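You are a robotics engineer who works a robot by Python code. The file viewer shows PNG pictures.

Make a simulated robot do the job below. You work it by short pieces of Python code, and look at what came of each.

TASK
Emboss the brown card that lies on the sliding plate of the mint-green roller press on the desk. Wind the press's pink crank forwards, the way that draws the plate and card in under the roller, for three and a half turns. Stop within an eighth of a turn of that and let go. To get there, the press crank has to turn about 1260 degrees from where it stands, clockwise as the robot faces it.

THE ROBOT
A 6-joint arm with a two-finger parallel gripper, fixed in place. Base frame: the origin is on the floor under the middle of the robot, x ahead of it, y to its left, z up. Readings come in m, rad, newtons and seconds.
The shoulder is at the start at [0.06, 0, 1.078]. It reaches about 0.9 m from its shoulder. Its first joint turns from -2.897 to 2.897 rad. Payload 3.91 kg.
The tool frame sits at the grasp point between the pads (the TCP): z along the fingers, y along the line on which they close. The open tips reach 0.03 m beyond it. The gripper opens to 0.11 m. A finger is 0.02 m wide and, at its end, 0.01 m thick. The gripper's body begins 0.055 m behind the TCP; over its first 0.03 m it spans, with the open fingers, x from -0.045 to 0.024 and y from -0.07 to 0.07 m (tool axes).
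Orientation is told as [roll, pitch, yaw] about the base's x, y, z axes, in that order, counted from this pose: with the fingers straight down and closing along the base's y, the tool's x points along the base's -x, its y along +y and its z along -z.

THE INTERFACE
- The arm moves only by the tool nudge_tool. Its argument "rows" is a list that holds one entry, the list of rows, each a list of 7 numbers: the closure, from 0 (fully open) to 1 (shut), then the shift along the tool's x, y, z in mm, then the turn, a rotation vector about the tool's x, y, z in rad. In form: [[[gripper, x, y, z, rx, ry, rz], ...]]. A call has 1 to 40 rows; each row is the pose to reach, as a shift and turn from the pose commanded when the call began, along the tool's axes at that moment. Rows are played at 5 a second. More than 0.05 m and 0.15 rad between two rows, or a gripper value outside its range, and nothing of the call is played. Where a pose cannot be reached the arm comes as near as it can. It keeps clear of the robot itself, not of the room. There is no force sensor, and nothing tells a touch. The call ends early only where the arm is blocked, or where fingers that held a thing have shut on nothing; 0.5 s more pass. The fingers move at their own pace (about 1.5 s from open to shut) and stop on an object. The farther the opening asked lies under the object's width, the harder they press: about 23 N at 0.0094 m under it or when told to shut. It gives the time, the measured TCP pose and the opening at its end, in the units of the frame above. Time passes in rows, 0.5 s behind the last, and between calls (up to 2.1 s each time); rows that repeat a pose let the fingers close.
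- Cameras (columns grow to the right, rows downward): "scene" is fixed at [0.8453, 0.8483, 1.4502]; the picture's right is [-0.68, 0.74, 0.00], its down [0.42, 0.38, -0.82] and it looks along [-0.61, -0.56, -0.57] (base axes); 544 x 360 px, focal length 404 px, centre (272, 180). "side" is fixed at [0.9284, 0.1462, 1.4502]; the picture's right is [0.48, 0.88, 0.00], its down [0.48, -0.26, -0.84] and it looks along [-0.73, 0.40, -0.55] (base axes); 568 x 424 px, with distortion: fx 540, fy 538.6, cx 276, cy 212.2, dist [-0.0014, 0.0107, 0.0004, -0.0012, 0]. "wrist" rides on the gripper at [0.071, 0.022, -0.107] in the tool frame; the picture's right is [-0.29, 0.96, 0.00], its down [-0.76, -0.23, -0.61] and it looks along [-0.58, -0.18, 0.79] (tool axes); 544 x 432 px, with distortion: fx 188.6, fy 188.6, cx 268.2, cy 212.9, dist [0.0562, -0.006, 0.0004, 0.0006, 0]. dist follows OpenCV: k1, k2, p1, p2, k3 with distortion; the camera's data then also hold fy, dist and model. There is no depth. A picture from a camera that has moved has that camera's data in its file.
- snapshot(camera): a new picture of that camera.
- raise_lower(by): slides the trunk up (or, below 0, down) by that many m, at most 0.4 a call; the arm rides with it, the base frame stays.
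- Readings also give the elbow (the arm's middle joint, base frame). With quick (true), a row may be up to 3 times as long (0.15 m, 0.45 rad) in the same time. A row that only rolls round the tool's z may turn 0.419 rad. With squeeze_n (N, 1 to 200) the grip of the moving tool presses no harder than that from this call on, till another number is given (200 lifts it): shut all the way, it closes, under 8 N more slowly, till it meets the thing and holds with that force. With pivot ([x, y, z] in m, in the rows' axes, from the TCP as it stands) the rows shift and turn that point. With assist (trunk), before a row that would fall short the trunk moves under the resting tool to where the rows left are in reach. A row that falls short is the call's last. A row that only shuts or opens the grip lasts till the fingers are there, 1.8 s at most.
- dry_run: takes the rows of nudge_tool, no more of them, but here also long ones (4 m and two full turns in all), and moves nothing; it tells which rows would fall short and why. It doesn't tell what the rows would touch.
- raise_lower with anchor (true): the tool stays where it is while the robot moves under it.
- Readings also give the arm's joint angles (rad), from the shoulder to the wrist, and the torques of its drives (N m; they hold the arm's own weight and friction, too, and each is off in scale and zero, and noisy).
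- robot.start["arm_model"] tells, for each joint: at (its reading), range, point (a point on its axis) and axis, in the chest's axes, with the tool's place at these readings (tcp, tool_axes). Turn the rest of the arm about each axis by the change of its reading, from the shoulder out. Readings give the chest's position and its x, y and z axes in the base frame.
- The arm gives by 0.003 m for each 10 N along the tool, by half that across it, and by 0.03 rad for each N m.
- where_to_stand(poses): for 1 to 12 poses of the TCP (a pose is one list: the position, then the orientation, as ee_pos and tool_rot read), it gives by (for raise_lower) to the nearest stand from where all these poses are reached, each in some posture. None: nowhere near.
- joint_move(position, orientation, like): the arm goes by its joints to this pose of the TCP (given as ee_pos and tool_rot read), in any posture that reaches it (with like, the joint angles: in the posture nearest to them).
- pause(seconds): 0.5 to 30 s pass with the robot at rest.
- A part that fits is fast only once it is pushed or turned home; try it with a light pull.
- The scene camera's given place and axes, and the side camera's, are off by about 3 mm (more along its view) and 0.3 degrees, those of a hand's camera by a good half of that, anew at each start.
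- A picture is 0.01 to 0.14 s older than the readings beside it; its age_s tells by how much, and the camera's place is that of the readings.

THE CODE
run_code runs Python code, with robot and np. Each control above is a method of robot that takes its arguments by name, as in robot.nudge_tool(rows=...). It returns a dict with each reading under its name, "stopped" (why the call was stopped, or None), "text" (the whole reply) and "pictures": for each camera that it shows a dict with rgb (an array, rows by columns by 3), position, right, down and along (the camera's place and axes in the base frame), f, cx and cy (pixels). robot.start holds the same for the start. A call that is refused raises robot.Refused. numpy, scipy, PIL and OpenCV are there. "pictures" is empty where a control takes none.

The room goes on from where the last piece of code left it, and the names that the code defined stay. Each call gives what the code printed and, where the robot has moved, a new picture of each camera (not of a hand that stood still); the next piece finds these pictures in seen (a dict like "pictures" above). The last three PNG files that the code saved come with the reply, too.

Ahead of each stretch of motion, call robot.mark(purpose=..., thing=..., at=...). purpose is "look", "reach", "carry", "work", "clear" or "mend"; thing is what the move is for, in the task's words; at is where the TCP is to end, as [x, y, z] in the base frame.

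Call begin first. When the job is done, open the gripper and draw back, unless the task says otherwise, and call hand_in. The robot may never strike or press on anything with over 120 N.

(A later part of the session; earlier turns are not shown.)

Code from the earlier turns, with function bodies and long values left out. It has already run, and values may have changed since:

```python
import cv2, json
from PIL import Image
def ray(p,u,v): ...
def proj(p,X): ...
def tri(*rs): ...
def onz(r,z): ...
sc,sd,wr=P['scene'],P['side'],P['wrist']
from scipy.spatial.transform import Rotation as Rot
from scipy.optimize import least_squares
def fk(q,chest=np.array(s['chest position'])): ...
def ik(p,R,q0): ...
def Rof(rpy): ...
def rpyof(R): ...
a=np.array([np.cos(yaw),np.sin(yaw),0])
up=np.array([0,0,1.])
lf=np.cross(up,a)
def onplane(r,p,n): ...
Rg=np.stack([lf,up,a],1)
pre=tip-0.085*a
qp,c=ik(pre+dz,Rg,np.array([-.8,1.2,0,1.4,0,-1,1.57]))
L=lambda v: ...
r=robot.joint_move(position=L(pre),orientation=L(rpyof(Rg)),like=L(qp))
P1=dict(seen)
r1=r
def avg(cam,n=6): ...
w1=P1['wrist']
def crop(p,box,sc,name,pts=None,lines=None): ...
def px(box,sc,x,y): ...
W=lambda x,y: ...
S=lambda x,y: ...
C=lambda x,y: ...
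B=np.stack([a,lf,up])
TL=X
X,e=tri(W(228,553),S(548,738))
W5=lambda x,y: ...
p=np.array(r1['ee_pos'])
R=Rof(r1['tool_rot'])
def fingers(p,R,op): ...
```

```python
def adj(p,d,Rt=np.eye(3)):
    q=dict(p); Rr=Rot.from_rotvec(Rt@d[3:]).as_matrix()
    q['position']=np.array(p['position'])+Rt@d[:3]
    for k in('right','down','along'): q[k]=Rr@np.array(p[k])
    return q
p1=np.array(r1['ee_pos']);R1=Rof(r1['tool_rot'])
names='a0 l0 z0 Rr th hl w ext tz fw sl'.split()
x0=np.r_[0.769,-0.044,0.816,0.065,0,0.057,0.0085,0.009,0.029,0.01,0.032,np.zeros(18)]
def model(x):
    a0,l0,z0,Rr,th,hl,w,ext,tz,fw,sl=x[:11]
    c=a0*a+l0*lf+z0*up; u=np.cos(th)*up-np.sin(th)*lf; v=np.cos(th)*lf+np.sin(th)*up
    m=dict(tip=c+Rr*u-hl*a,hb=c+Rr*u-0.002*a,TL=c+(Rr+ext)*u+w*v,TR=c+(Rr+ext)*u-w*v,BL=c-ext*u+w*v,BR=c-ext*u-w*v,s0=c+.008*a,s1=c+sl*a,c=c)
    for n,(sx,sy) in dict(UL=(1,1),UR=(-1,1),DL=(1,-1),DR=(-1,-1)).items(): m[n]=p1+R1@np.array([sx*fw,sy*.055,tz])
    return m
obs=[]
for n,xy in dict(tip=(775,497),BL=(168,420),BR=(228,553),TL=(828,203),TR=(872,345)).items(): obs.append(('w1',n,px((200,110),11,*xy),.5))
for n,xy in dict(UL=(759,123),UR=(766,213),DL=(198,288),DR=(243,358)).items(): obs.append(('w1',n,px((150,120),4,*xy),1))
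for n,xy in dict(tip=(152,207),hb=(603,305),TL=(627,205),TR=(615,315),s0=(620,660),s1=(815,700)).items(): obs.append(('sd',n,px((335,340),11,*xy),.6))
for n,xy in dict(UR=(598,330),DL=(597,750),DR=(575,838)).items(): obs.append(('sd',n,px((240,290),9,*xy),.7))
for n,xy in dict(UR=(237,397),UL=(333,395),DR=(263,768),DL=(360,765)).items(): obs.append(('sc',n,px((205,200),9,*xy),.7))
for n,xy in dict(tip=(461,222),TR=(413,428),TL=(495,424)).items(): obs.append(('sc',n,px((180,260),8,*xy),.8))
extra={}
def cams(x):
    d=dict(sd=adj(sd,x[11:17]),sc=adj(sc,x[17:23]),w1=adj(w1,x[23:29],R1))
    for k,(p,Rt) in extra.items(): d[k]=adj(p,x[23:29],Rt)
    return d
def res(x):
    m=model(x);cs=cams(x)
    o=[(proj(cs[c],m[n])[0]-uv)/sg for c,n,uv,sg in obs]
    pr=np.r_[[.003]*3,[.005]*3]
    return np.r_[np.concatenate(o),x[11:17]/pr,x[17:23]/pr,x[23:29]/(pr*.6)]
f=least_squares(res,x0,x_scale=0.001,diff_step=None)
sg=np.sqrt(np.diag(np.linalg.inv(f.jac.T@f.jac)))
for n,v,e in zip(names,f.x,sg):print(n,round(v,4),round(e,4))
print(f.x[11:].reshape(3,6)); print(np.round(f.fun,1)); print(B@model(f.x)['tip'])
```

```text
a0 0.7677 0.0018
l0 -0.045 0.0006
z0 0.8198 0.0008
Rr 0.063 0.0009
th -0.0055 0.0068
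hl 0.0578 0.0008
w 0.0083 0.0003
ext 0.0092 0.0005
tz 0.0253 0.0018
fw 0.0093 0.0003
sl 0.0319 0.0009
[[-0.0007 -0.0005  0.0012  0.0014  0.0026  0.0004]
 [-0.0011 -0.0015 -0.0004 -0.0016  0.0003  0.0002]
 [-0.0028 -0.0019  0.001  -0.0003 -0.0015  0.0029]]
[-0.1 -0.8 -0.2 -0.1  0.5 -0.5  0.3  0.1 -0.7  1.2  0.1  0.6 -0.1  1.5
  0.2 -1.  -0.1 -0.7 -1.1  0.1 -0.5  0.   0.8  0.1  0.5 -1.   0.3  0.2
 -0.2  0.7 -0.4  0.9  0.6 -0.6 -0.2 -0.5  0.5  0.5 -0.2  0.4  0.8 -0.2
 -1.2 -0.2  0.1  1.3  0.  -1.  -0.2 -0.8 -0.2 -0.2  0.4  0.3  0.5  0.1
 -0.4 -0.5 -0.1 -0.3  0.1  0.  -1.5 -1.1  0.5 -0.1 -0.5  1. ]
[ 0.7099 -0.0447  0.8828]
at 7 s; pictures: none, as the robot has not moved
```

```python
cmd=pre.copy()
def go(points,grips,**kw):
    global cmd
    rows=[[float(g)]+L(Rg.T@(p-cmd)*1000)+[0.,0.,0.] for p,g in zip(points,grips)]
    r=robot.nudge_tool(rows=[rows],**kw); cmd=np.array(points[-1]).copy()
    print(r['stopped'],'cmd',B@cmd,'meas',B@np.array(r['ee_pos']),'rot',r['tool_rot'],'open',r['opening'],'tq',r['joint torques'],'t',r['clock'])
    return r
G=B.T@np.array([0.729,-0.0447,0.8825])
robot.mark(purpose='reach',thing="the press's pink crank",at=L(G))
ts=np.linspace(0,1,9)[1:]; ss=ts*ts*(3-2*ts)
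r2=go([cmd+(G-cmd)*t for t in ss],0.62*ts)
print(r2['text'])
```

```text
None cmd [ 0.729  -0.0447  0.8825] meas [ 0.7313 -0.0446  0.8811] rot [1.571, 0.001, -0.782] open 0.0416 tq [-0.51, -18.05, -0.01, -3.8, 0.04, -1.86, -0.01] t 9.1
clock: 9.1
ee_pos: [0.5452, 0.4894, 0.8811]
tool_rot: [1.571, 0.001, -0.782]
opening: 0.0416
joint angles: [-0.789, 0.976, 0.0, 1.452, 0.0, -0.859, 1.573]
joint torques: [-0.51, -18.05, -0.01, -3.8, 0.04, -1.86, -0.01]
elbow: [0.2632, 0.2022, 1.1538]
joints allow a turn about the tool's z of: [1.396, -4.538]
trunk travel left (down, up): [-0.368, 0.222]
chest position: [0.0009, 0.0014, 0.9291]
chest axes: [[1.0, 0.0, -0.0007], [0.0, 1.0, -0.0015], [0.0007, 0.0015, 1.0]]
at 9 s; pictures: scene, wrist, side
```

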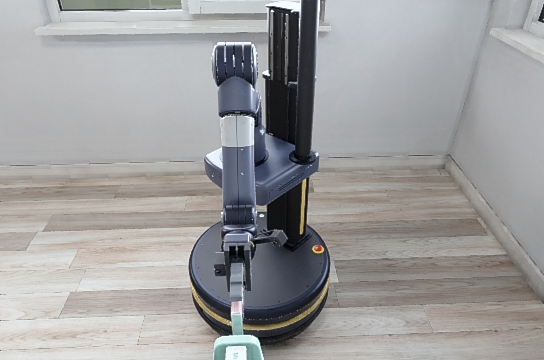

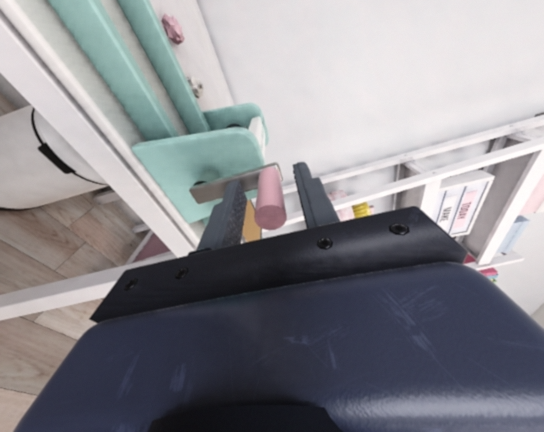

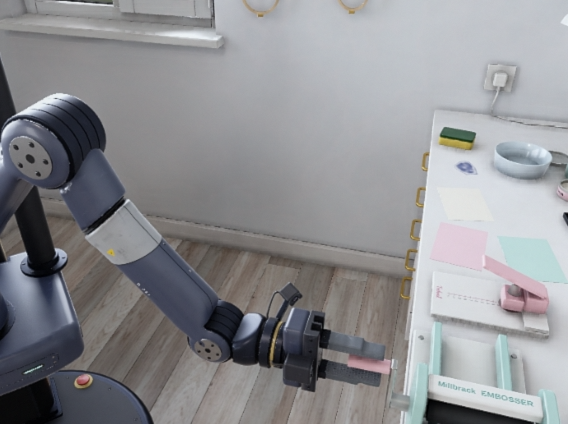

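```python
P2=dict(seen); w2=P2['wrist']; p2=np.array(r2['ee_pos']);R2=Rof(r2['tool_rot'])
print({k:v for k,v in w2.items() if k!='rgb'}, R2.T@(w2['position']-p2), R1.T@(w1['position']-p1))
extra['w2']=(w2,R2)
m=model(f.x);cs=cams(f.x)
crop(w2,(180,150,330,240),8,'a.png')
crop(cs['w2'],(180,150,330,240),8,'b.png',pts=np.array([m[k] for k in('tip','hb','TL','TR','BL','BR','c')]),lines=fingers(p2,R2,.0416))
crop(P2['side'],(315,320,425,424),9,'c.png')
```

```text
{'position': array([0.4177, 0.4619, 0.9044]), 'right': array([ 0.2069, -0.2028,  0.9571]), 'down': array([ 0.1113, -0.967 , -0.229 ]), 'along': array([ 0.972 ,  0.1539, -0.1774]), 'f': 188.6, 'cx': 268.2, 'cy': 212.9, 'fy': 188.6, 'dist': array([ 0.0562, -0.006 ,  0.0004,  0.0006,  0.    ]), 'model': 'radial', 'age_s': 0.077} [ 0.0711  0.0233 -0.1094] [ 0.0719  0.0233 -0.1077]
at 9 s; pictures: a.png, b.png, c.png
```

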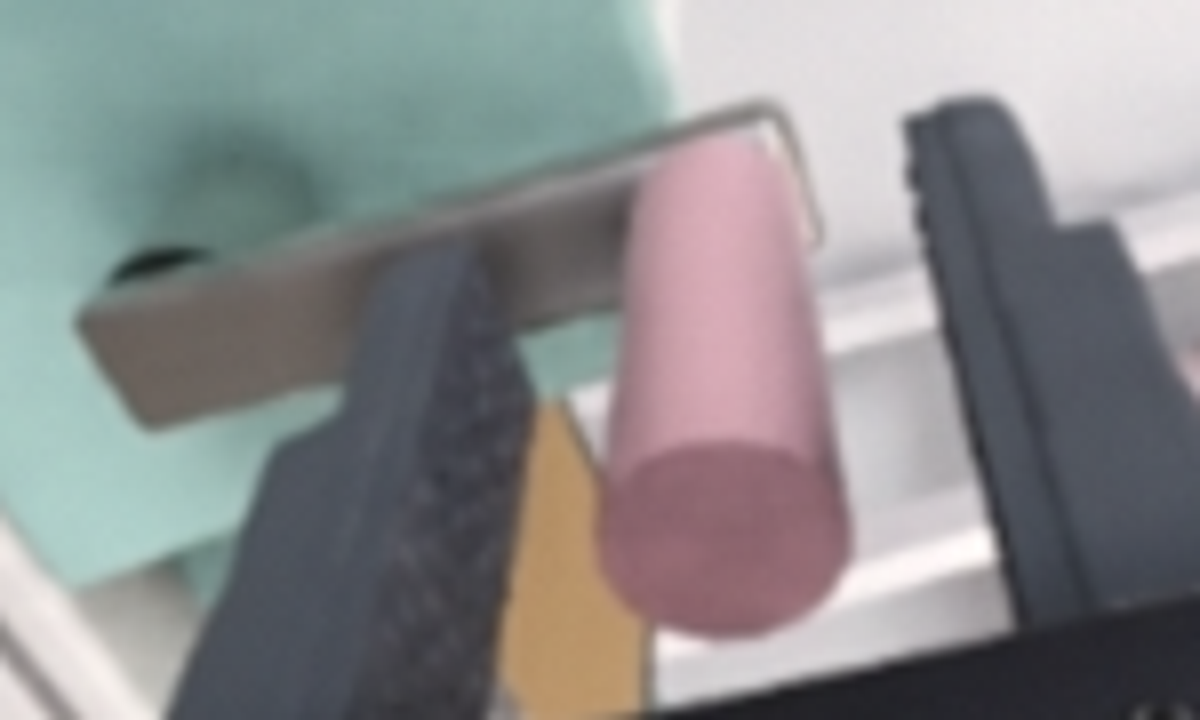

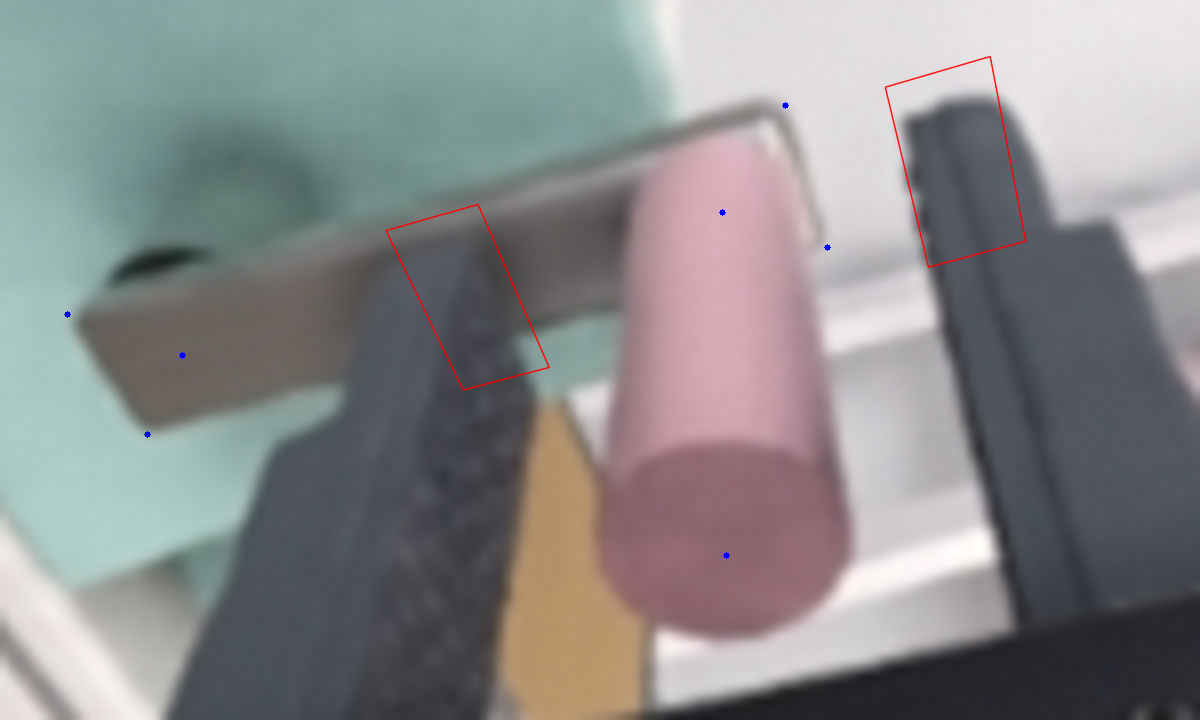

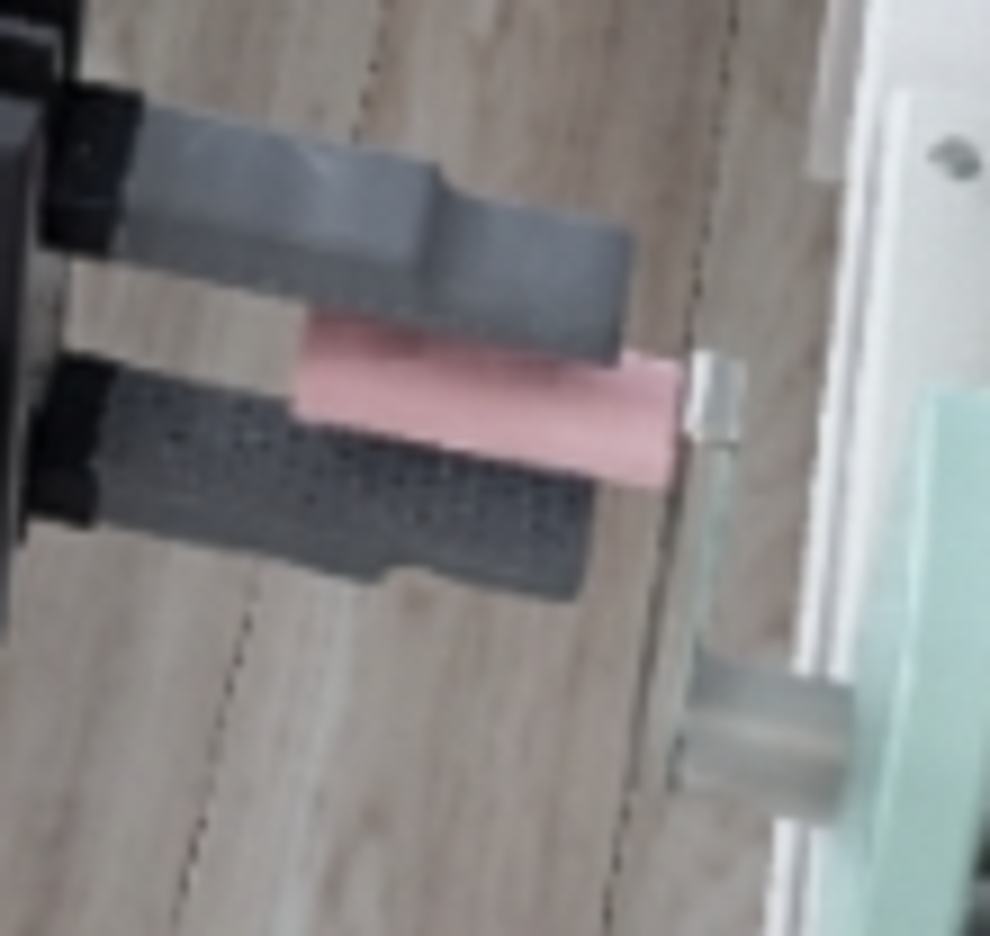

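```python
_model=model
off=np.array([0.0715,0.0223,-0.1074])
p2c=w2['position']-R2@off; p1=w1['position']-R1@off
print(B@p1,B@p2c, B@fk(r2['joint angles'],np.array(r2['chest position']))[0])
def model(x):
    m=_model(x);tz,fw=x[8:10]
    for n,(sx,sy) in dict(UL=(1,1),UR=(-1,1),DL=(1,-1),DR=(-1,-1)).items(): m[n+'2']=p2c+R2@np.array([sx*fw,sy*.0208,tz])
    return m
for n,xy in dict(tip=(724,538),BL=(74,320),BR=(148,437),TL=(778,103),TR=(826,245),UL2=(902,122),DL2=(470,235),DR2=(536,390)).items(): obs.append(('w2',n,px((180,150),8,*xy),.5))
for n,xy in dict(UR2=(617,367),DR2=(580,570)).items(): obs.append(('sd',n,px((315,320),9,*xy),.8))
f=least_squares(res,f.x,x_scale=0.001)
sg=np.sqrt(np.diag(np.linalg.inv(f.jac.T@f.jac)))
for n,v,e in zip(names,f.x,sg):print(n,round(v,4),round(e,4))
print(f.x[11:].reshape(3,6)); print(np.round(f.fun,1)); print(B@model(f.x)['tip'], R2.T@(model(f.x)['tip']-p2c))
Rr=0.063;cen=G-Rr*up
circ=lambda deg:cen+Rr*(np.cos(np.radians(deg))*up-np.sin(np.radians(deg))*lf)
print(robot.dry_run(rows=[[[1.]+L(Rg.T@(circ(d)-cmd)*1000)+[0,0,0] for d in range(10,361,10)]])['text'])
```

```text
[ 0.6261 -0.0446  0.8817] [ 0.7293 -0.045   0.8821] [ 0.7299 -0.0455  0.8851]
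a0 0.7676 0.0017
l0 -0.0455 0.0004
z0 0.8209 0.0006
Rr 0.0627 0.0007
th -0.0151 0.0048
hl 0.0566 0.0005
w 0.0082 0.0002
ext 0.009 0.0003
tz 0.0261 0.0017
fw 0.0092 0.0002
sl 0.0318 0.0009
[[-0.0018  0.0001  0.0004  0.001   0.0034 -0.0013]
 [-0.0012 -0.0016 -0.0003 -0.0017  0.0004 -0.0002]
 [-0.0033 -0.0012  0.0012 -0.0008 -0.      0.0011]]
[-0.4 -1.9  0.4  0.6  1.1 -0.1 -0.3  0.  -1.1  0.9  0.1 -0.3 -0.1  0.5
 -0.1 -1.9 -0.4 -1.6  0.1  0.3 -0.6 -0.2  0.7  0.1  0.4 -1.3  0.3  0.5
 -0.2  1.  -0.2  0.5  0.8 -0.6  0.  -0.6  0.6  0.4 -0.2  0.3  0.9 -0.2
 -1.2 -0.2 -0.1  1.7  0.1 -1.2 -0.3 -0.9  0.1  1.2 -1.  -0.7  0.4 -0.5
  1.   0.1 -0.3 -0.  -2.  -0.1  1.1  1.2  1.4  0.6 -1.4  1.  -0.3 -0.8
 -0.6  0.   0.1  0.2  0.7 -0.3 -0.4 -0.5 -0.1 -0.3  0.1 -0.  -1.8 -0.7
  0.6 -0.3 -0.   0.4]
[ 0.711  -0.0446  0.8836] [ 0.0003  0.0016 -0.0183]
every row is in reach
at 9 s; pictures: scene, wrist, side
```

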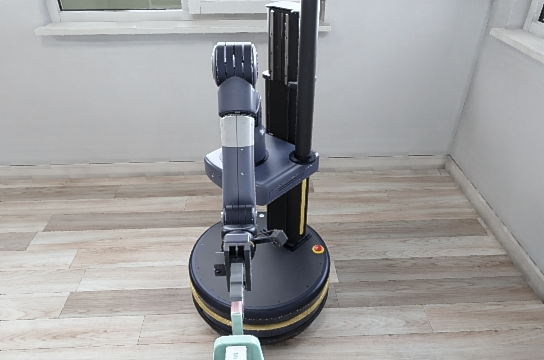

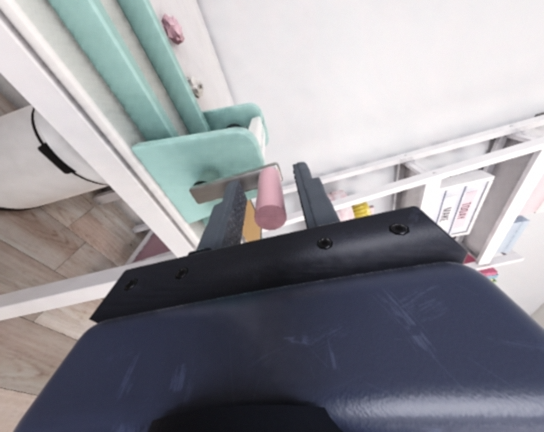

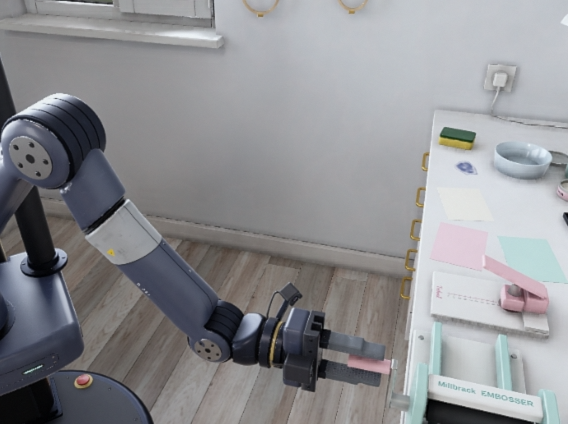

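```python
Rr=0.063; cen=B.T@np.array([0.729,-0.0451,0.8207])
robot.mark(purpose='reach',thing="the press's pink crank",at=L(cmd))
r3=go([cmd.copy()],[1.0])
P3=r3['pictures']; print(P3.keys())
if 0.014<r3['opening']<0.026:
    robot.mark(purpose='work',thing="the press's pink crank",at=L(circ(90)))
    ds=[5,14,24,35,46,57,68,79,90]
    r4=go([circ(d) for d in ds],[1]*len(ds)); ang=90
    print(r4['text'])
```

```text
None cmd [ 0.729  -0.0447  0.8825] meas [ 0.7302 -0.0435  0.8837] rot [1.569, 0.001, -0.782] open 0.0187 tq [-0.29, -17.22, -0.08, -3.53, -0.01, -1.38, -0.01] t 9.9
dict_keys([])
None cmd [ 0.729  -0.1081  0.8207] meas [ 0.7302 -0.1087  0.8239] rot [1.571, 0.009, -0.783] open 0.0187 tq [-2.4, -15.16, -0.03, -1.95, -0.35, -0.49, -0.14] t 12.1
clock: 12.1
ee_pos: [0.5901, 0.4436, 0.8239]
tool_rot: [1.571, 0.009, -0.783]
opening: 0.0187
joint angles: [-0.654, 1.121, 0.0, 1.4, -0.162, -0.956, 1.674]
joint torques: [-2.4, -15.16, -0.03, -1.95, -0.35, -0.49, -0.14]
elbow: [0.3117, 0.1935, 1.1145]
joints allow a turn about the tool's z of: [1.222, -4.538]
trunk travel left (down, up): [-0.368, 0.222]
chest position: [0.001, 0.0011, 0.9291]
chest axes: [[1.0, 0.0003, -0.0009], [-0.0003, 1.0, -0.0011], [0.0009, 0.0011, 1.0]]
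at 12 s; pictures: scene, wrist, side
```

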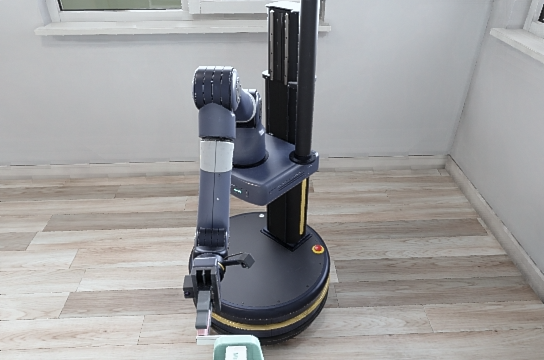

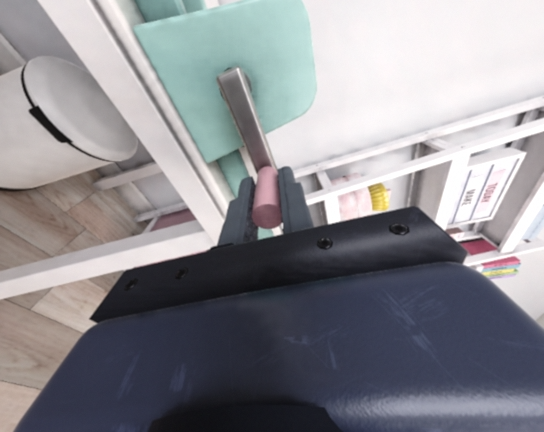

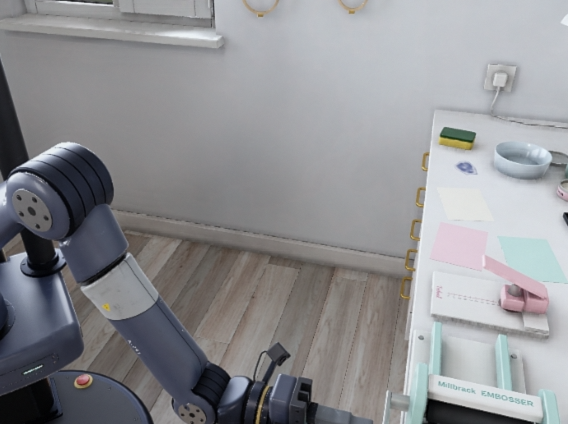

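```python
P4=dict(seen); w4=P4['wrist']
def camR(w): return np.stack([w['right'],w['down'],w['along']],1)
Rtc=R2.T@camR(w2)
def toolfromcam(w):
    R=camR(w)@Rtc.T; return w['position']-R@off,R
def show(w,deg,box=(195,55,325,245),sc_=5):
    p,R=toolfromcam(w); print('tcp from cam',B@p,'rot',Rot.from_matrix(Rg.T@R).as_rotvec())
    d=B@(p-cen); print('angle',np.degrees(np.arctan2(-d[1],d[2]))%360,'radius',np.hypot(d[1],d[2]))
    x=f.x.copy(); x[4]=np.radians(deg); m=model(x)
    crop(adj(w,f.x[23:29],R),box,sc_,'a.png',pts=np.array([m[k] for k in('tip','BL','BR','c')]))
    crop(w,(220,155,320,240),10,'b.png')
show(w4,88)
def force(r):
    q=np.array(r['joint angles']);p,R=fk(q);J=[]
    for i in(0,1,3,4,5,6):
        qq=q.copy();qq[i]+=1e-5;pp,RR=fk(qq);J.append(np.r_[B@(pp-p),B@Rot.from_matrix(RR@R.T).as_rotvec()]/1e-5)
    return np.array(J)
print(force(r4))
```

```text
tcp from cam [ 0.7297 -0.1115  0.8221] rot [-0.0032 -0.0062  0.0094]
angle 88.81352849350328 radius 0.06636496150530781
[[-0.0682 -0.6861 -0.0006  0.0007  0.0008 -1.    ]
 [-0.1043  0.0152 -0.689   0.138   0.9904  0.001 ]
 [-0.2879  0.0405 -0.3744  0.138   0.9904  0.001 ]
 [-0.001  -0.1667  0.0156  0.5765 -0.0795 -0.8132]
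 [-0.0001 -0.0191 -0.2041  0.0062  0.9956 -0.093 ]
 [ 0.      0.0001  0.      1.     -0.0062  0.0002]]
at 12 s; pictures: a.png, b.png
```

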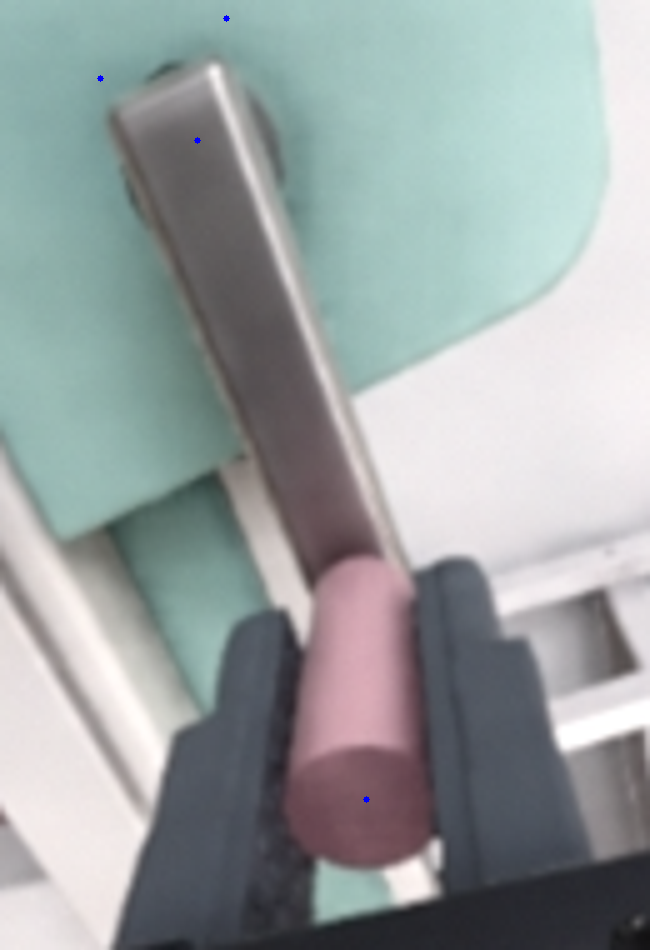

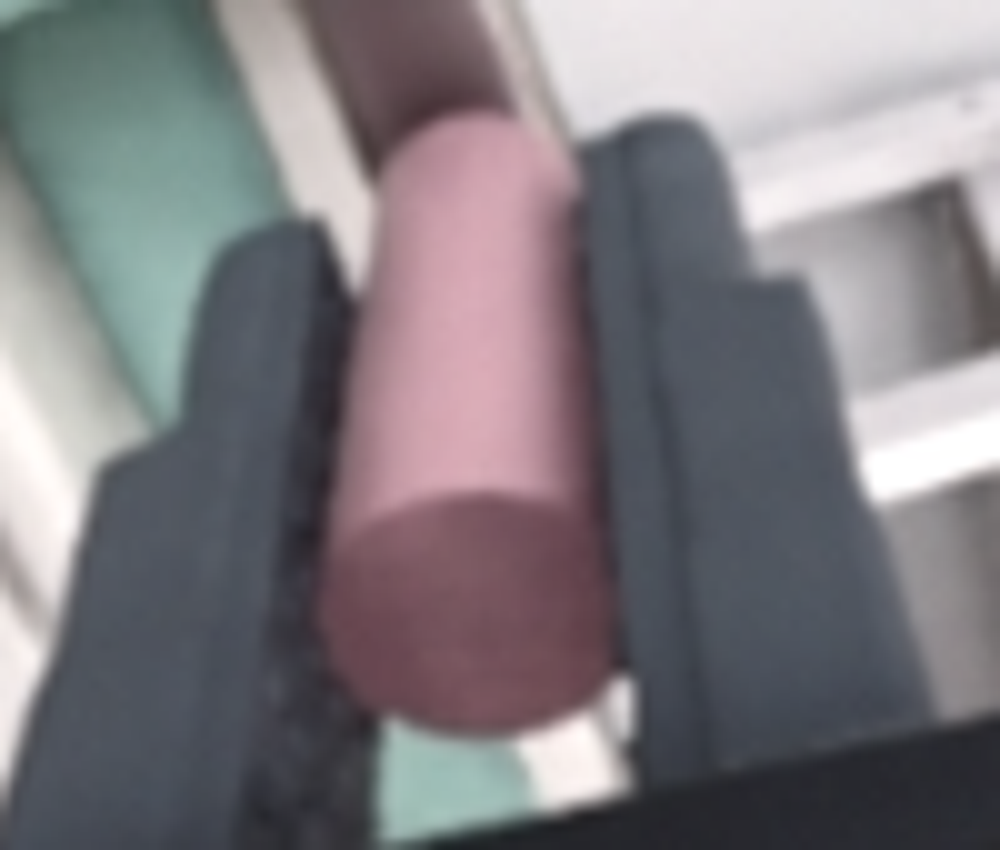

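```python
def wind(to,step=12):
    global ang
    n=int(np.ceil((to-ang)/step)); ds=np.linspace(ang,to,n+1)[1:]
    robot.mark(purpose='work',thing="the press's pink crank",at=L(circ(to)))
    r=go([circ(d) for d in ds],[1]*n); ang=to
    return r
Rr=0.0625; cen=B.T@np.array([0.729,-0.0456,0.8208])
r5=wind(225)
```

```text
None cmd [ 0.729  -0.0014  0.7766] meas [0.7299 0.0052 0.7688] rot [1.568, 0.005, -0.777] open 0.0178 tq [6.52, -29.87, -0.3, -6.55, 0.88, -7.6, -0.23] t 14.8
at 15 s; pictures: scene, wrist, side
```

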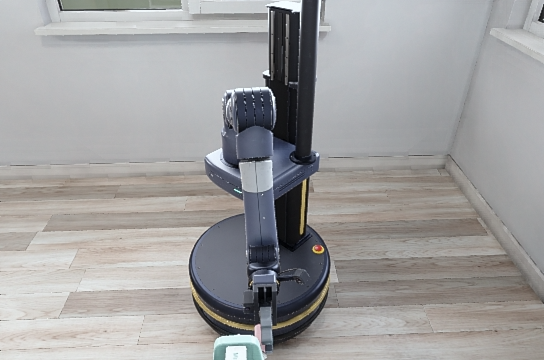

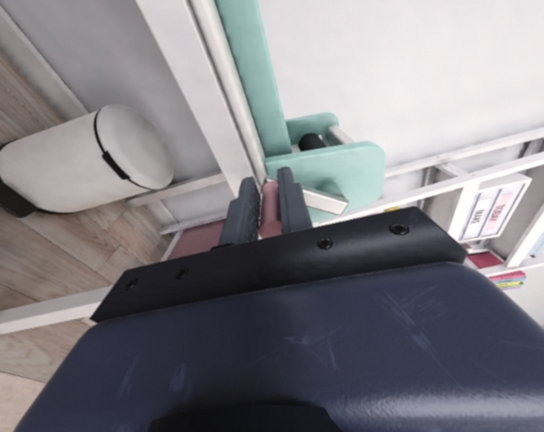

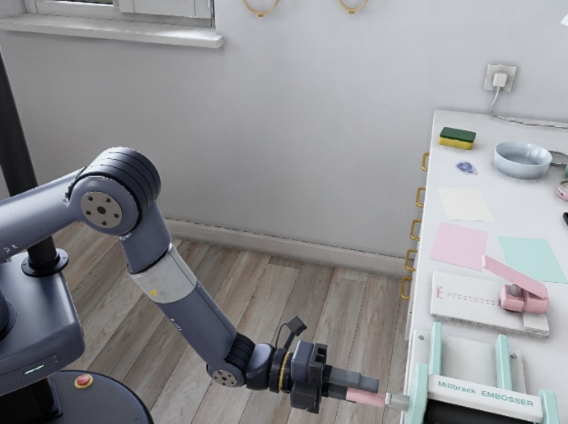

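```python
P5=dict(seen); w5=P5['wrist']; print(r5['text'])
show(w5,215,box=(220,130,400,260),sc_=6)
crop(w5,(220,155,320,250),10,'b.png')
crop(P5['scene'],(225,265,315,360),6,'c1.png');crop(P5['side'],(320,340,425,424),6,'c2.png')
def cat(fs,name):
    ims=[Image.open(x) for x in fs];o=Image.new('RGB',(sum(i.width for i in ims),max(i.height for i in ims)));x=0
    for i in ims:o.paste(i,(x,0));x+=i.width
    import os
    for x in fs: os.remove(x)
    o.save(name)
cat(['c1.png','c2.png'],'c.png')
print(force(r5))
```

```text
clock: 14.8
ee_pos: [0.5088, 0.5233, 0.7688]
tool_rot: [1.568, 0.005, -0.777]
opening: 0.0178
joint angles: [-0.888, 1.241, 0.0, 1.358, 0.113, -1.031, 1.52]
joint torques: [6.52, -29.87, -0.3, -6.55, 0.88, -7.6, -0.23]
elbow: [0.275, 0.26, 1.0736]
joints allow a turn about the tool's z of: [1.396, -4.538]
trunk travel left (down, up): [-0.368, 0.222]
chest position: [0.0009, 0.0034, 0.9275]
chest axes: [[1.0, 0.0012, -0.0014], [-0.0012, 1.0, -0.0035], [0.0014, 0.0035, 1.0]]
tcp from cam [0.7294 0.0053 0.7676] rot [ 0.0024 -0.001   0.0083]
angle 223.69157316276082 radius 0.07364079364668892
[[ 0.0459 -0.6852 -0.0005  0.0007  0.0008 -1.    ]
 [-0.156  -0.0144 -0.6866 -0.0954  0.9954  0.0008]
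 [-0.3017 -0.0286 -0.3521 -0.0954  0.9954  0.0008]
 [-0.0002 -0.1755 -0.0104  0.5146  0.05   -0.856 ]
 [ 0.0001  0.0121 -0.2046  0.0012  0.9983  0.059 ]
 [ 0.      0.0001  0.      1.     -0.0012  0.0006]]
at 15 s; pictures: a.png, b.png, c.png
```

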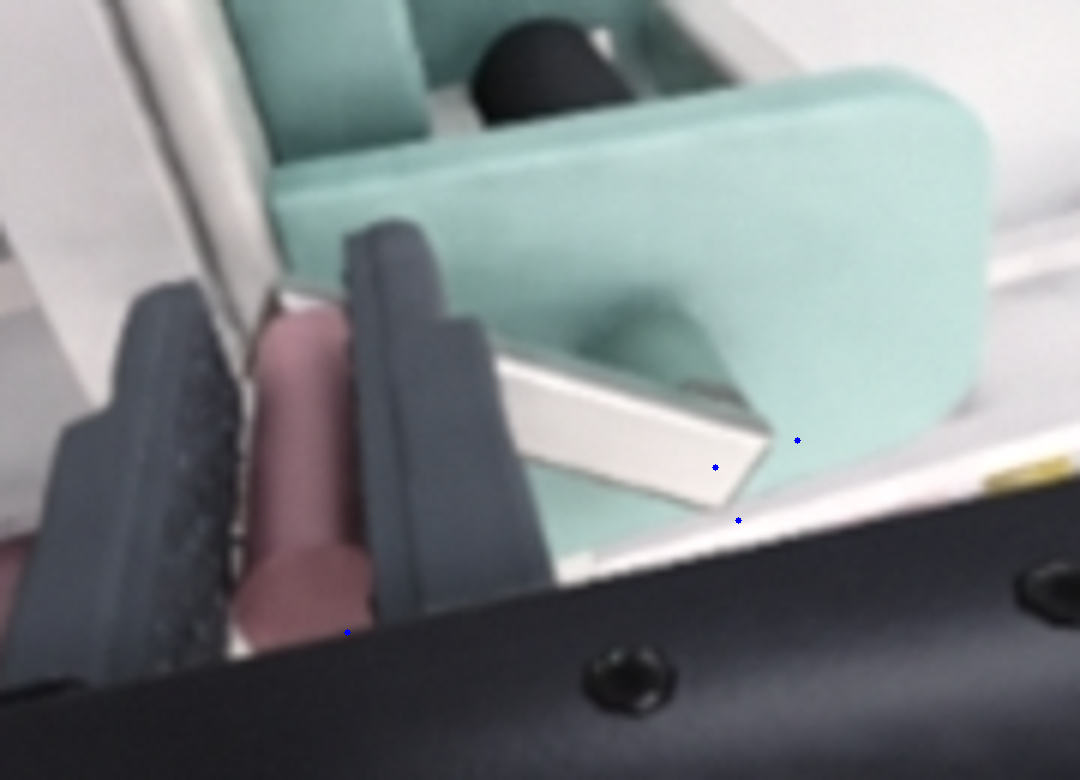

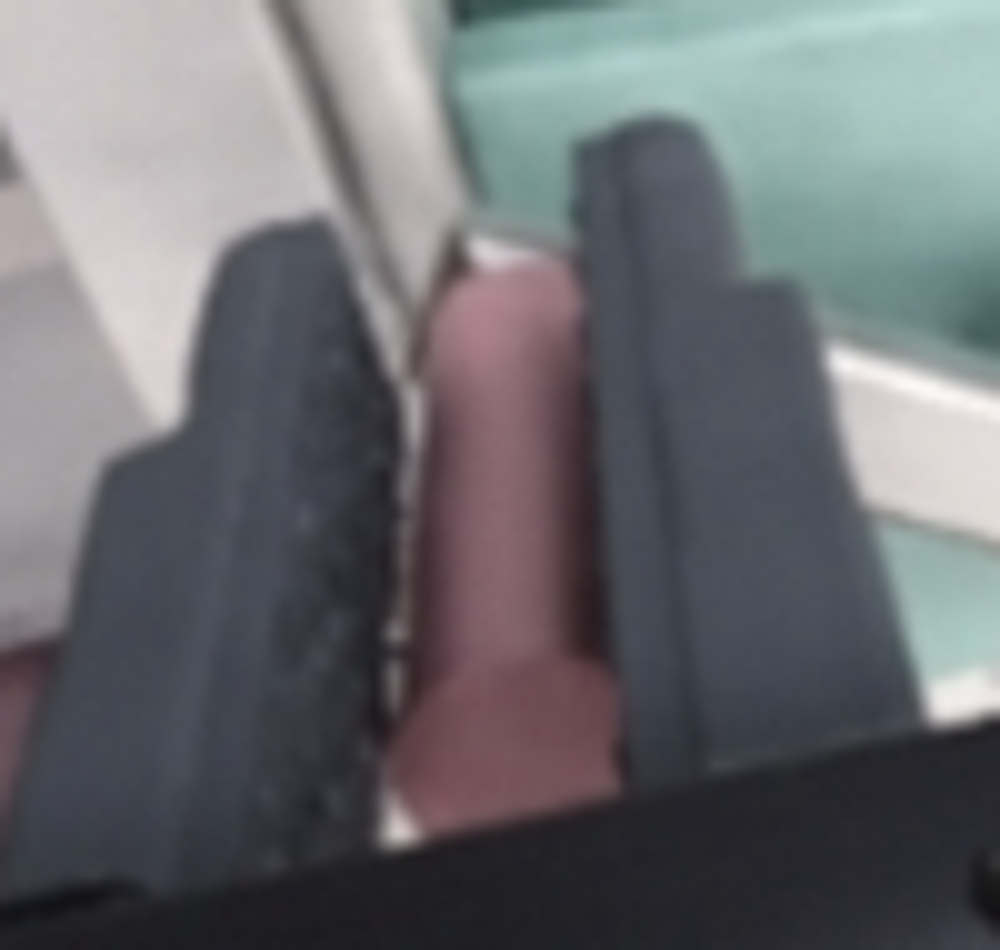

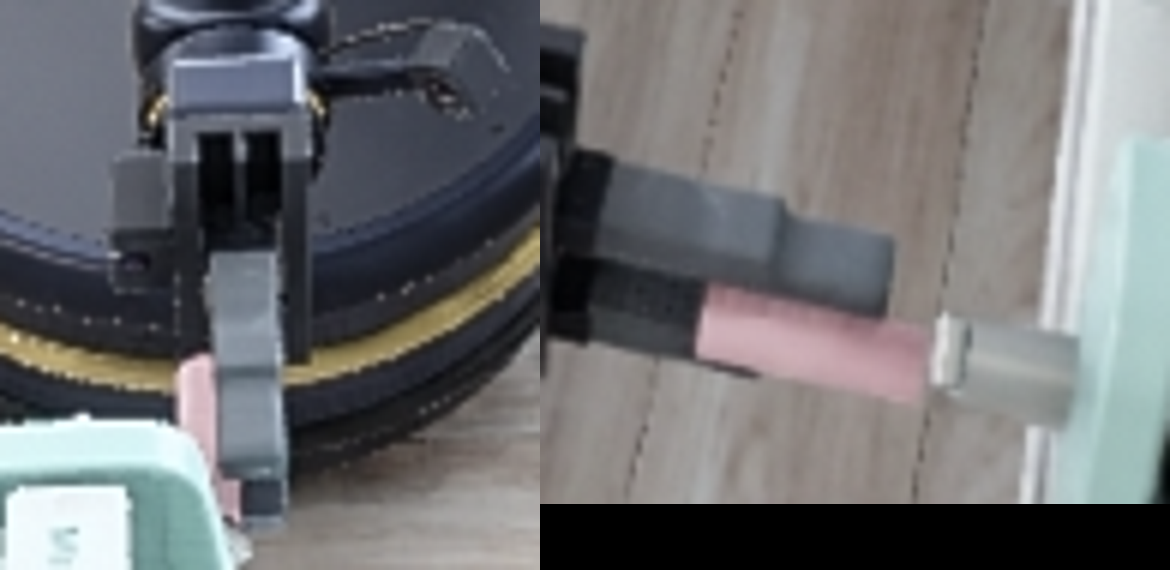

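```python
def cyl(x,deg,cam,rad=0.01):
    x=x.copy();x[4]=np.radians(deg);m=model(x);t=np.linspace(0,2*np.pi,40)[:,None]
    ring=rad*(np.cos(t)*up+np.sin(t)*lf)
    n=np.cross(a,m['tip']-cam['position']);n/=np.linalg.norm(n)
    return [m['tip']+ring,m['hb']+ring,np.array([m['tip'],m['hb']])+rad*n,np.array([m['tip'],m['hb']])-rad*n,np.array([m[k] for k in('TL','TR','BR','BL','TL')])]
def ov(x,PP,deg,cam,box,sc_,name):
    c=adj(PP[cam],x[11:17] if cam=='side' else x[17:23]); crop(c,box,sc_,name,lines=cyl(x,deg,c))
x=f.x
ov(x,P1,-0.9,'scene',(220,275,260,345),10,'1.png');ov(x,P4,88,'scene',(183,290,233,360),10,'2.png');ov(x,P5,217,'scene',(243,290,283,360),10,'3.png');cat(['1.png','2.png','3.png'],'a.png')
ov(x,P1,-0.9,'side',(340,340,415,424),9,'1.png');ov(x,P5,217,'side',(335,340,415,424),9,'2.png');cat(['1.png','2.png'],'b.png')
crop(P4['scene'],(183,300,233,360),12,'1.png');crop(P5['side'],(340,370,400,424),13,'2.png');cat(['1.png','2.png'],'c.png')
```

```text
at 15 s; pictures: a.png, b.png, c.png
```

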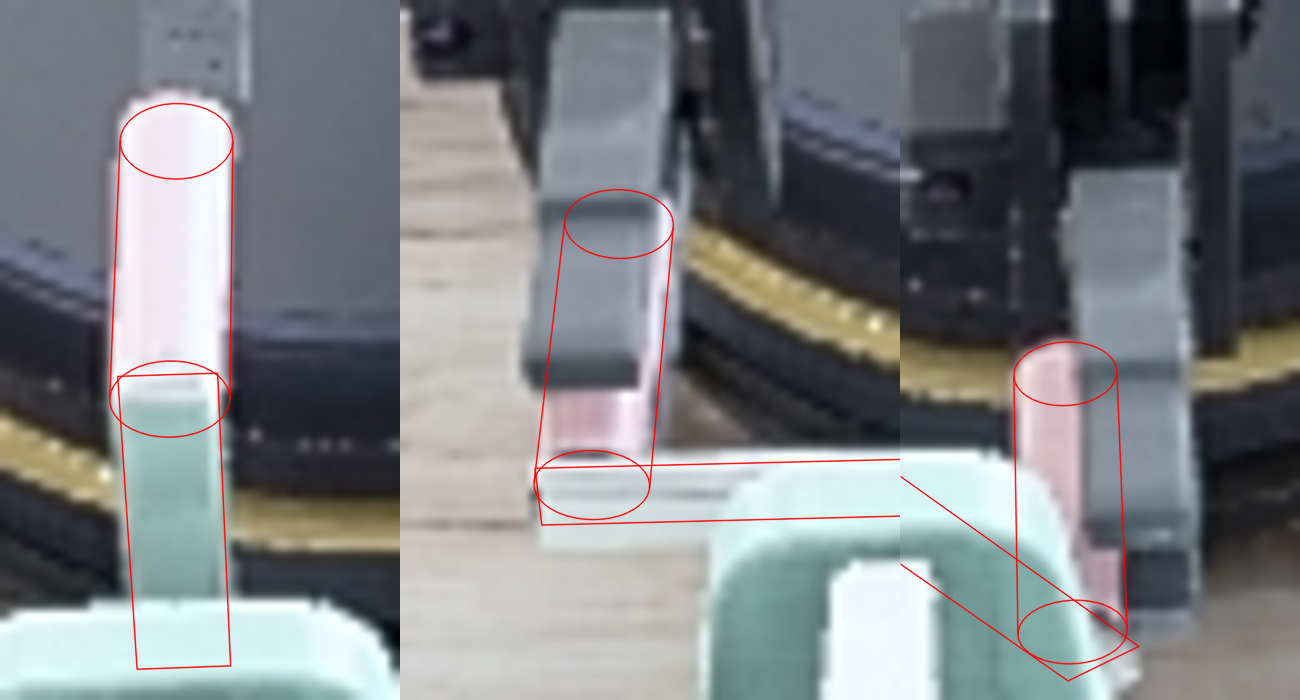

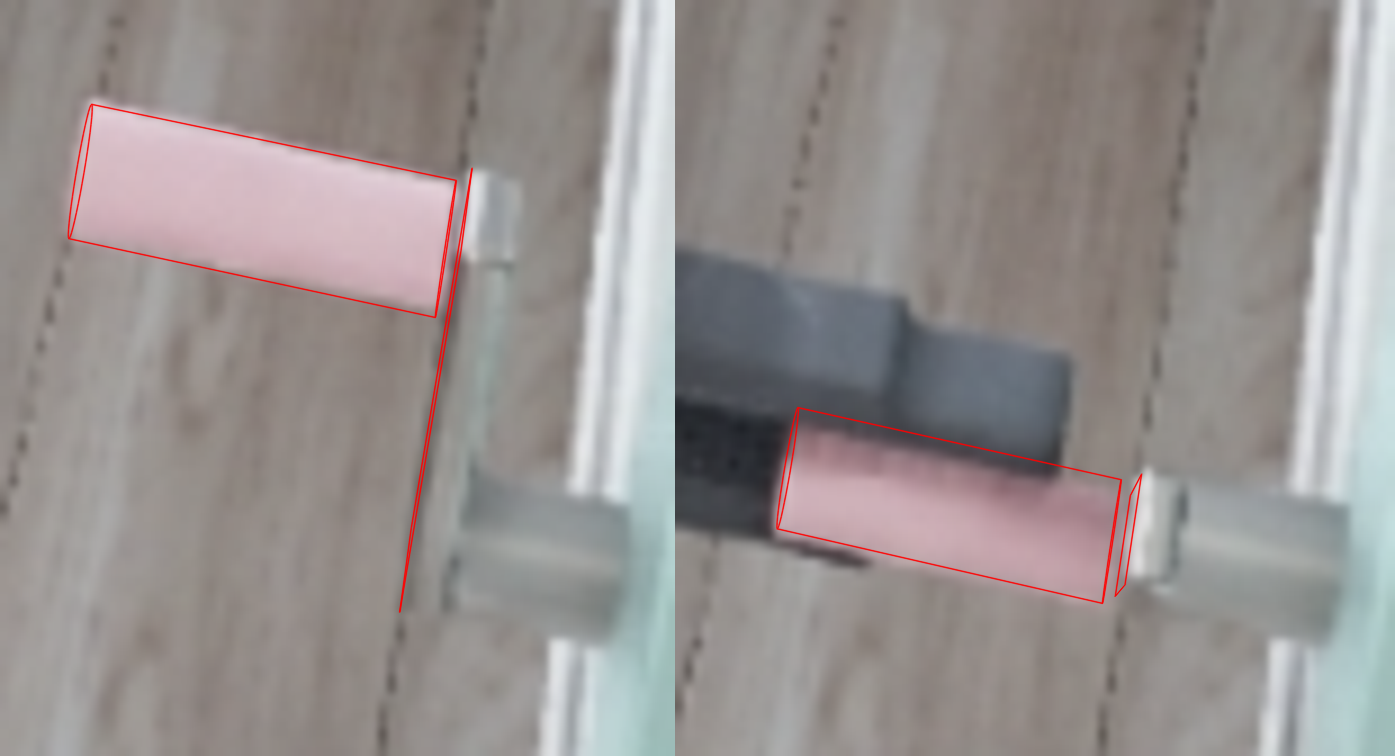

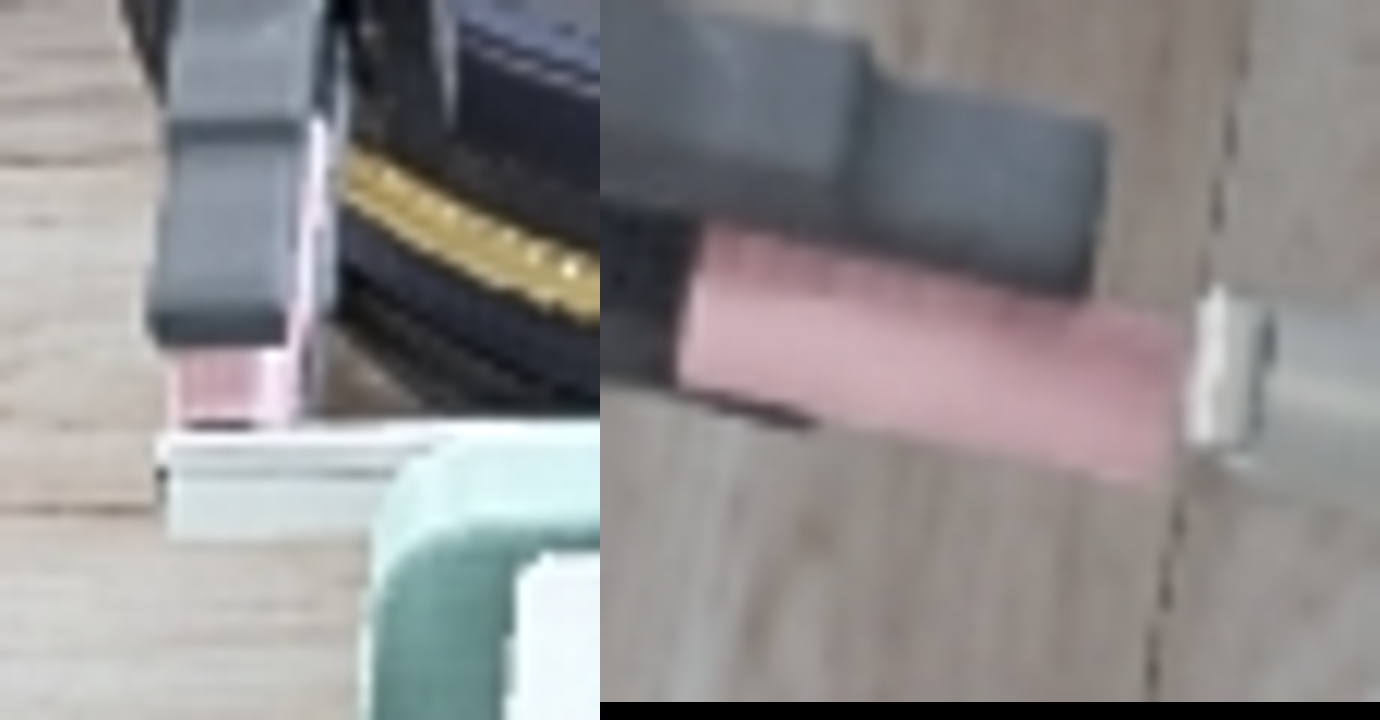

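```python
rho=0.
Rz=lambda d:Rot.from_euler('z',d,degrees=True).as_matrix()
def mkrows(items):
    Rc=Rg@Rz(rho)
    return [[float(g)]+L(Rc.T@(p-cmd)*1000)+[0.,0.,float(np.radians(ro-rho))] for g,p,ro in items]
def go2(items,**kw):
    global cmd,rho
    r=robot.nudge_tool(rows=[mkrows(items)],**kw); cmd=np.array(items[-1][1]).copy(); rho=items[-1][2]
    er=Rot.from_matrix((Rg@Rz(rho)).T@Rof(r['tool_rot'])).as_rotvec()
    print(r['stopped'],'cmd',B@cmd,'meas',B@np.array(r['ee_pos']),'roterr',er,'open',r['opening'],'\n q',r['joint angles'],'tq',r['joint torques'],'t',r['clock'])
    return r
Rr=0.063; cen=B.T@np.array([0.729,-0.0456,0.8205])
ang=216.5; H=circ(ang)
items=[(0.55,cmd.copy(),0.),(0.55,H,-8.)]+[(0.55,H,ro) for ro in np.linspace(-8,-243,11)[1:]]
d=robot.dry_run(rows=[mkrows(items)]);print(d['text'])
if 'every row is in reach' in d['text']:
    robot.mark(purpose='mend',thing="the press's pink crank",at=L(H))
    r6=go2(items)
```

```text
every row is in reach
None cmd [ 0.729  -0.0081  0.7699] meas [ 0.7291 -0.0081  0.7693] roterr [-0.0045 -0.0022 -0.0025] open 0.05 
 q [-0.864, 1.241, 0.0, 1.36, 0.086, -1.03, -2.716] tq [-0.34, -19.69, -0.04, -2.87, -0.01, -1.79, 0.01] t 18.1
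at 18 s; pictures: scene, wrist, side
```

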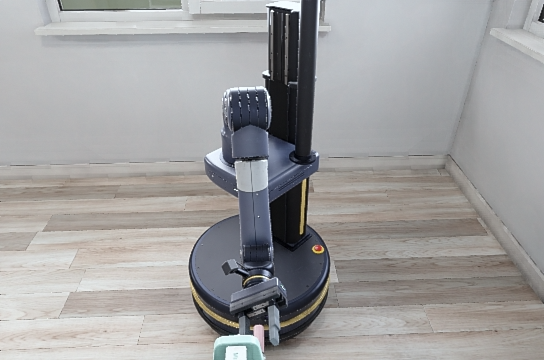

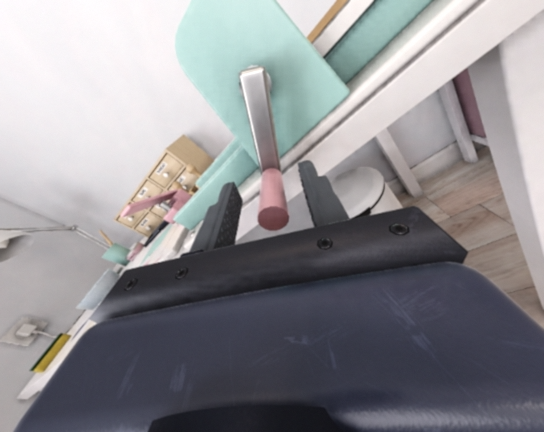

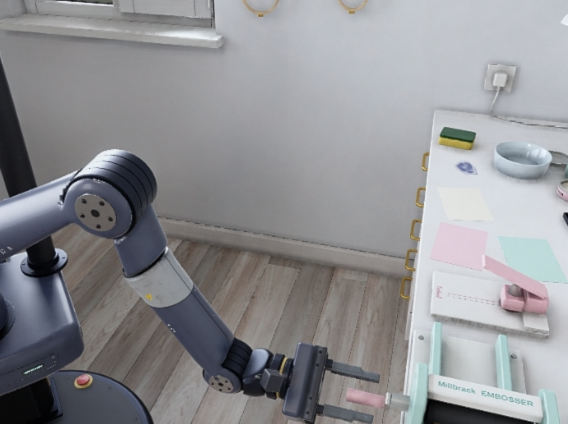

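```python
P6=dict(seen)
def stroke(to,rho_to,close=False):
    global ang
    n=int(np.ceil(abs(rho_to-rho)/8.5))
    items=[(1.,cmd.copy(),rho)] if close else []
    items+=[(1.,circ(ang+(to-ang)*t),rho+(rho_to-rho)*t) for t in np.linspace(0,1,n+1)[1:]]
    d=robot.dry_run(rows=[mkrows(items)])
    if 'every row is in reach' not in d['text']:
        print(d['text']);return None
    robot.mark(purpose='work',thing="the press's pink crank",at=L(circ(to)))
    r=go2(items); ang=to
    dd=B@(np.array(r['ee_pos'])-cen); print('angle',np.degrees(np.arctan2(-dd[1],dd[2]))%360,'of',to%360,'radius',np.hypot(dd[1],dd[2]))
    return r
r7=stroke(370,-99,close=True)
```

```text
None cmd [ 0.729  -0.0565  0.8825] meas [ 0.7289 -0.0546  0.8828] roterr [0.003  0.0047 0.0013] open 0.0187 
 q [-0.768, 0.972, 0.0, 1.459, -0.026, -0.857, -0.14] tq [1.92, -20.97, -0.17, -6.03, 0.3, -3.36, -0.03] t 22.8
angle 8.20919307719915 of 10 radius 0.06294497618312375
at 23 s; pictures: scene, wrist, side
```

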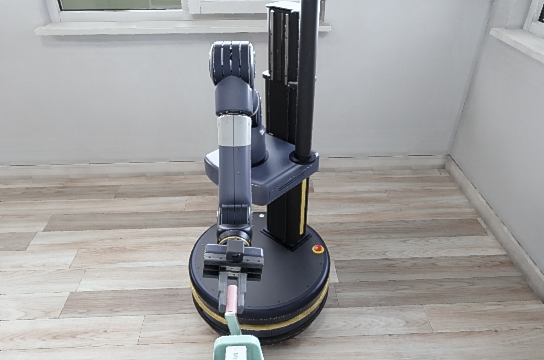

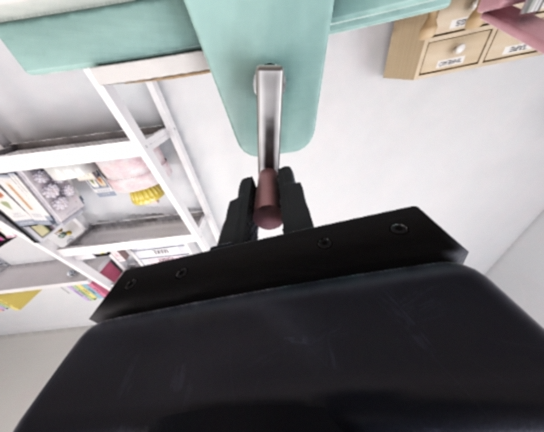

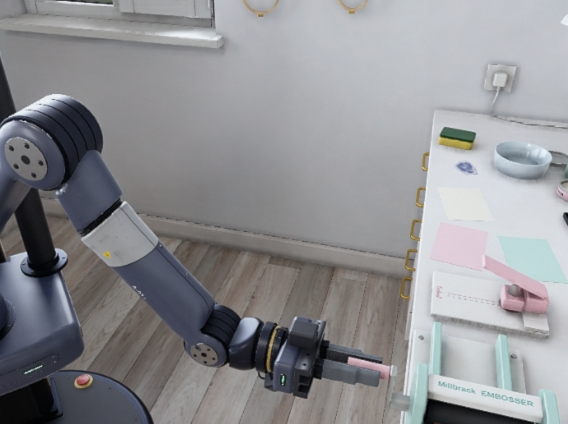

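```python
P7=dict(seen)
r8=stroke(556,75)
```

```text
None cmd [ 0.729  -0.0282  0.7599] meas [ 0.7286 -0.0293  0.7593] roterr [-0.005  -0.0057  0.0081] open 0.0187 
 q [-0.822, 1.264, 0.0, 1.353, 0.042, -1.044, 2.866] tq [-2.24, -23.45, -0.19, -4.19, -0.36, -4.12, -0.05] t 27.4
angle 194.94014344895876 of 196 radius 0.06334120602931292
at 27 s; pictures: scene, wrist, side
```

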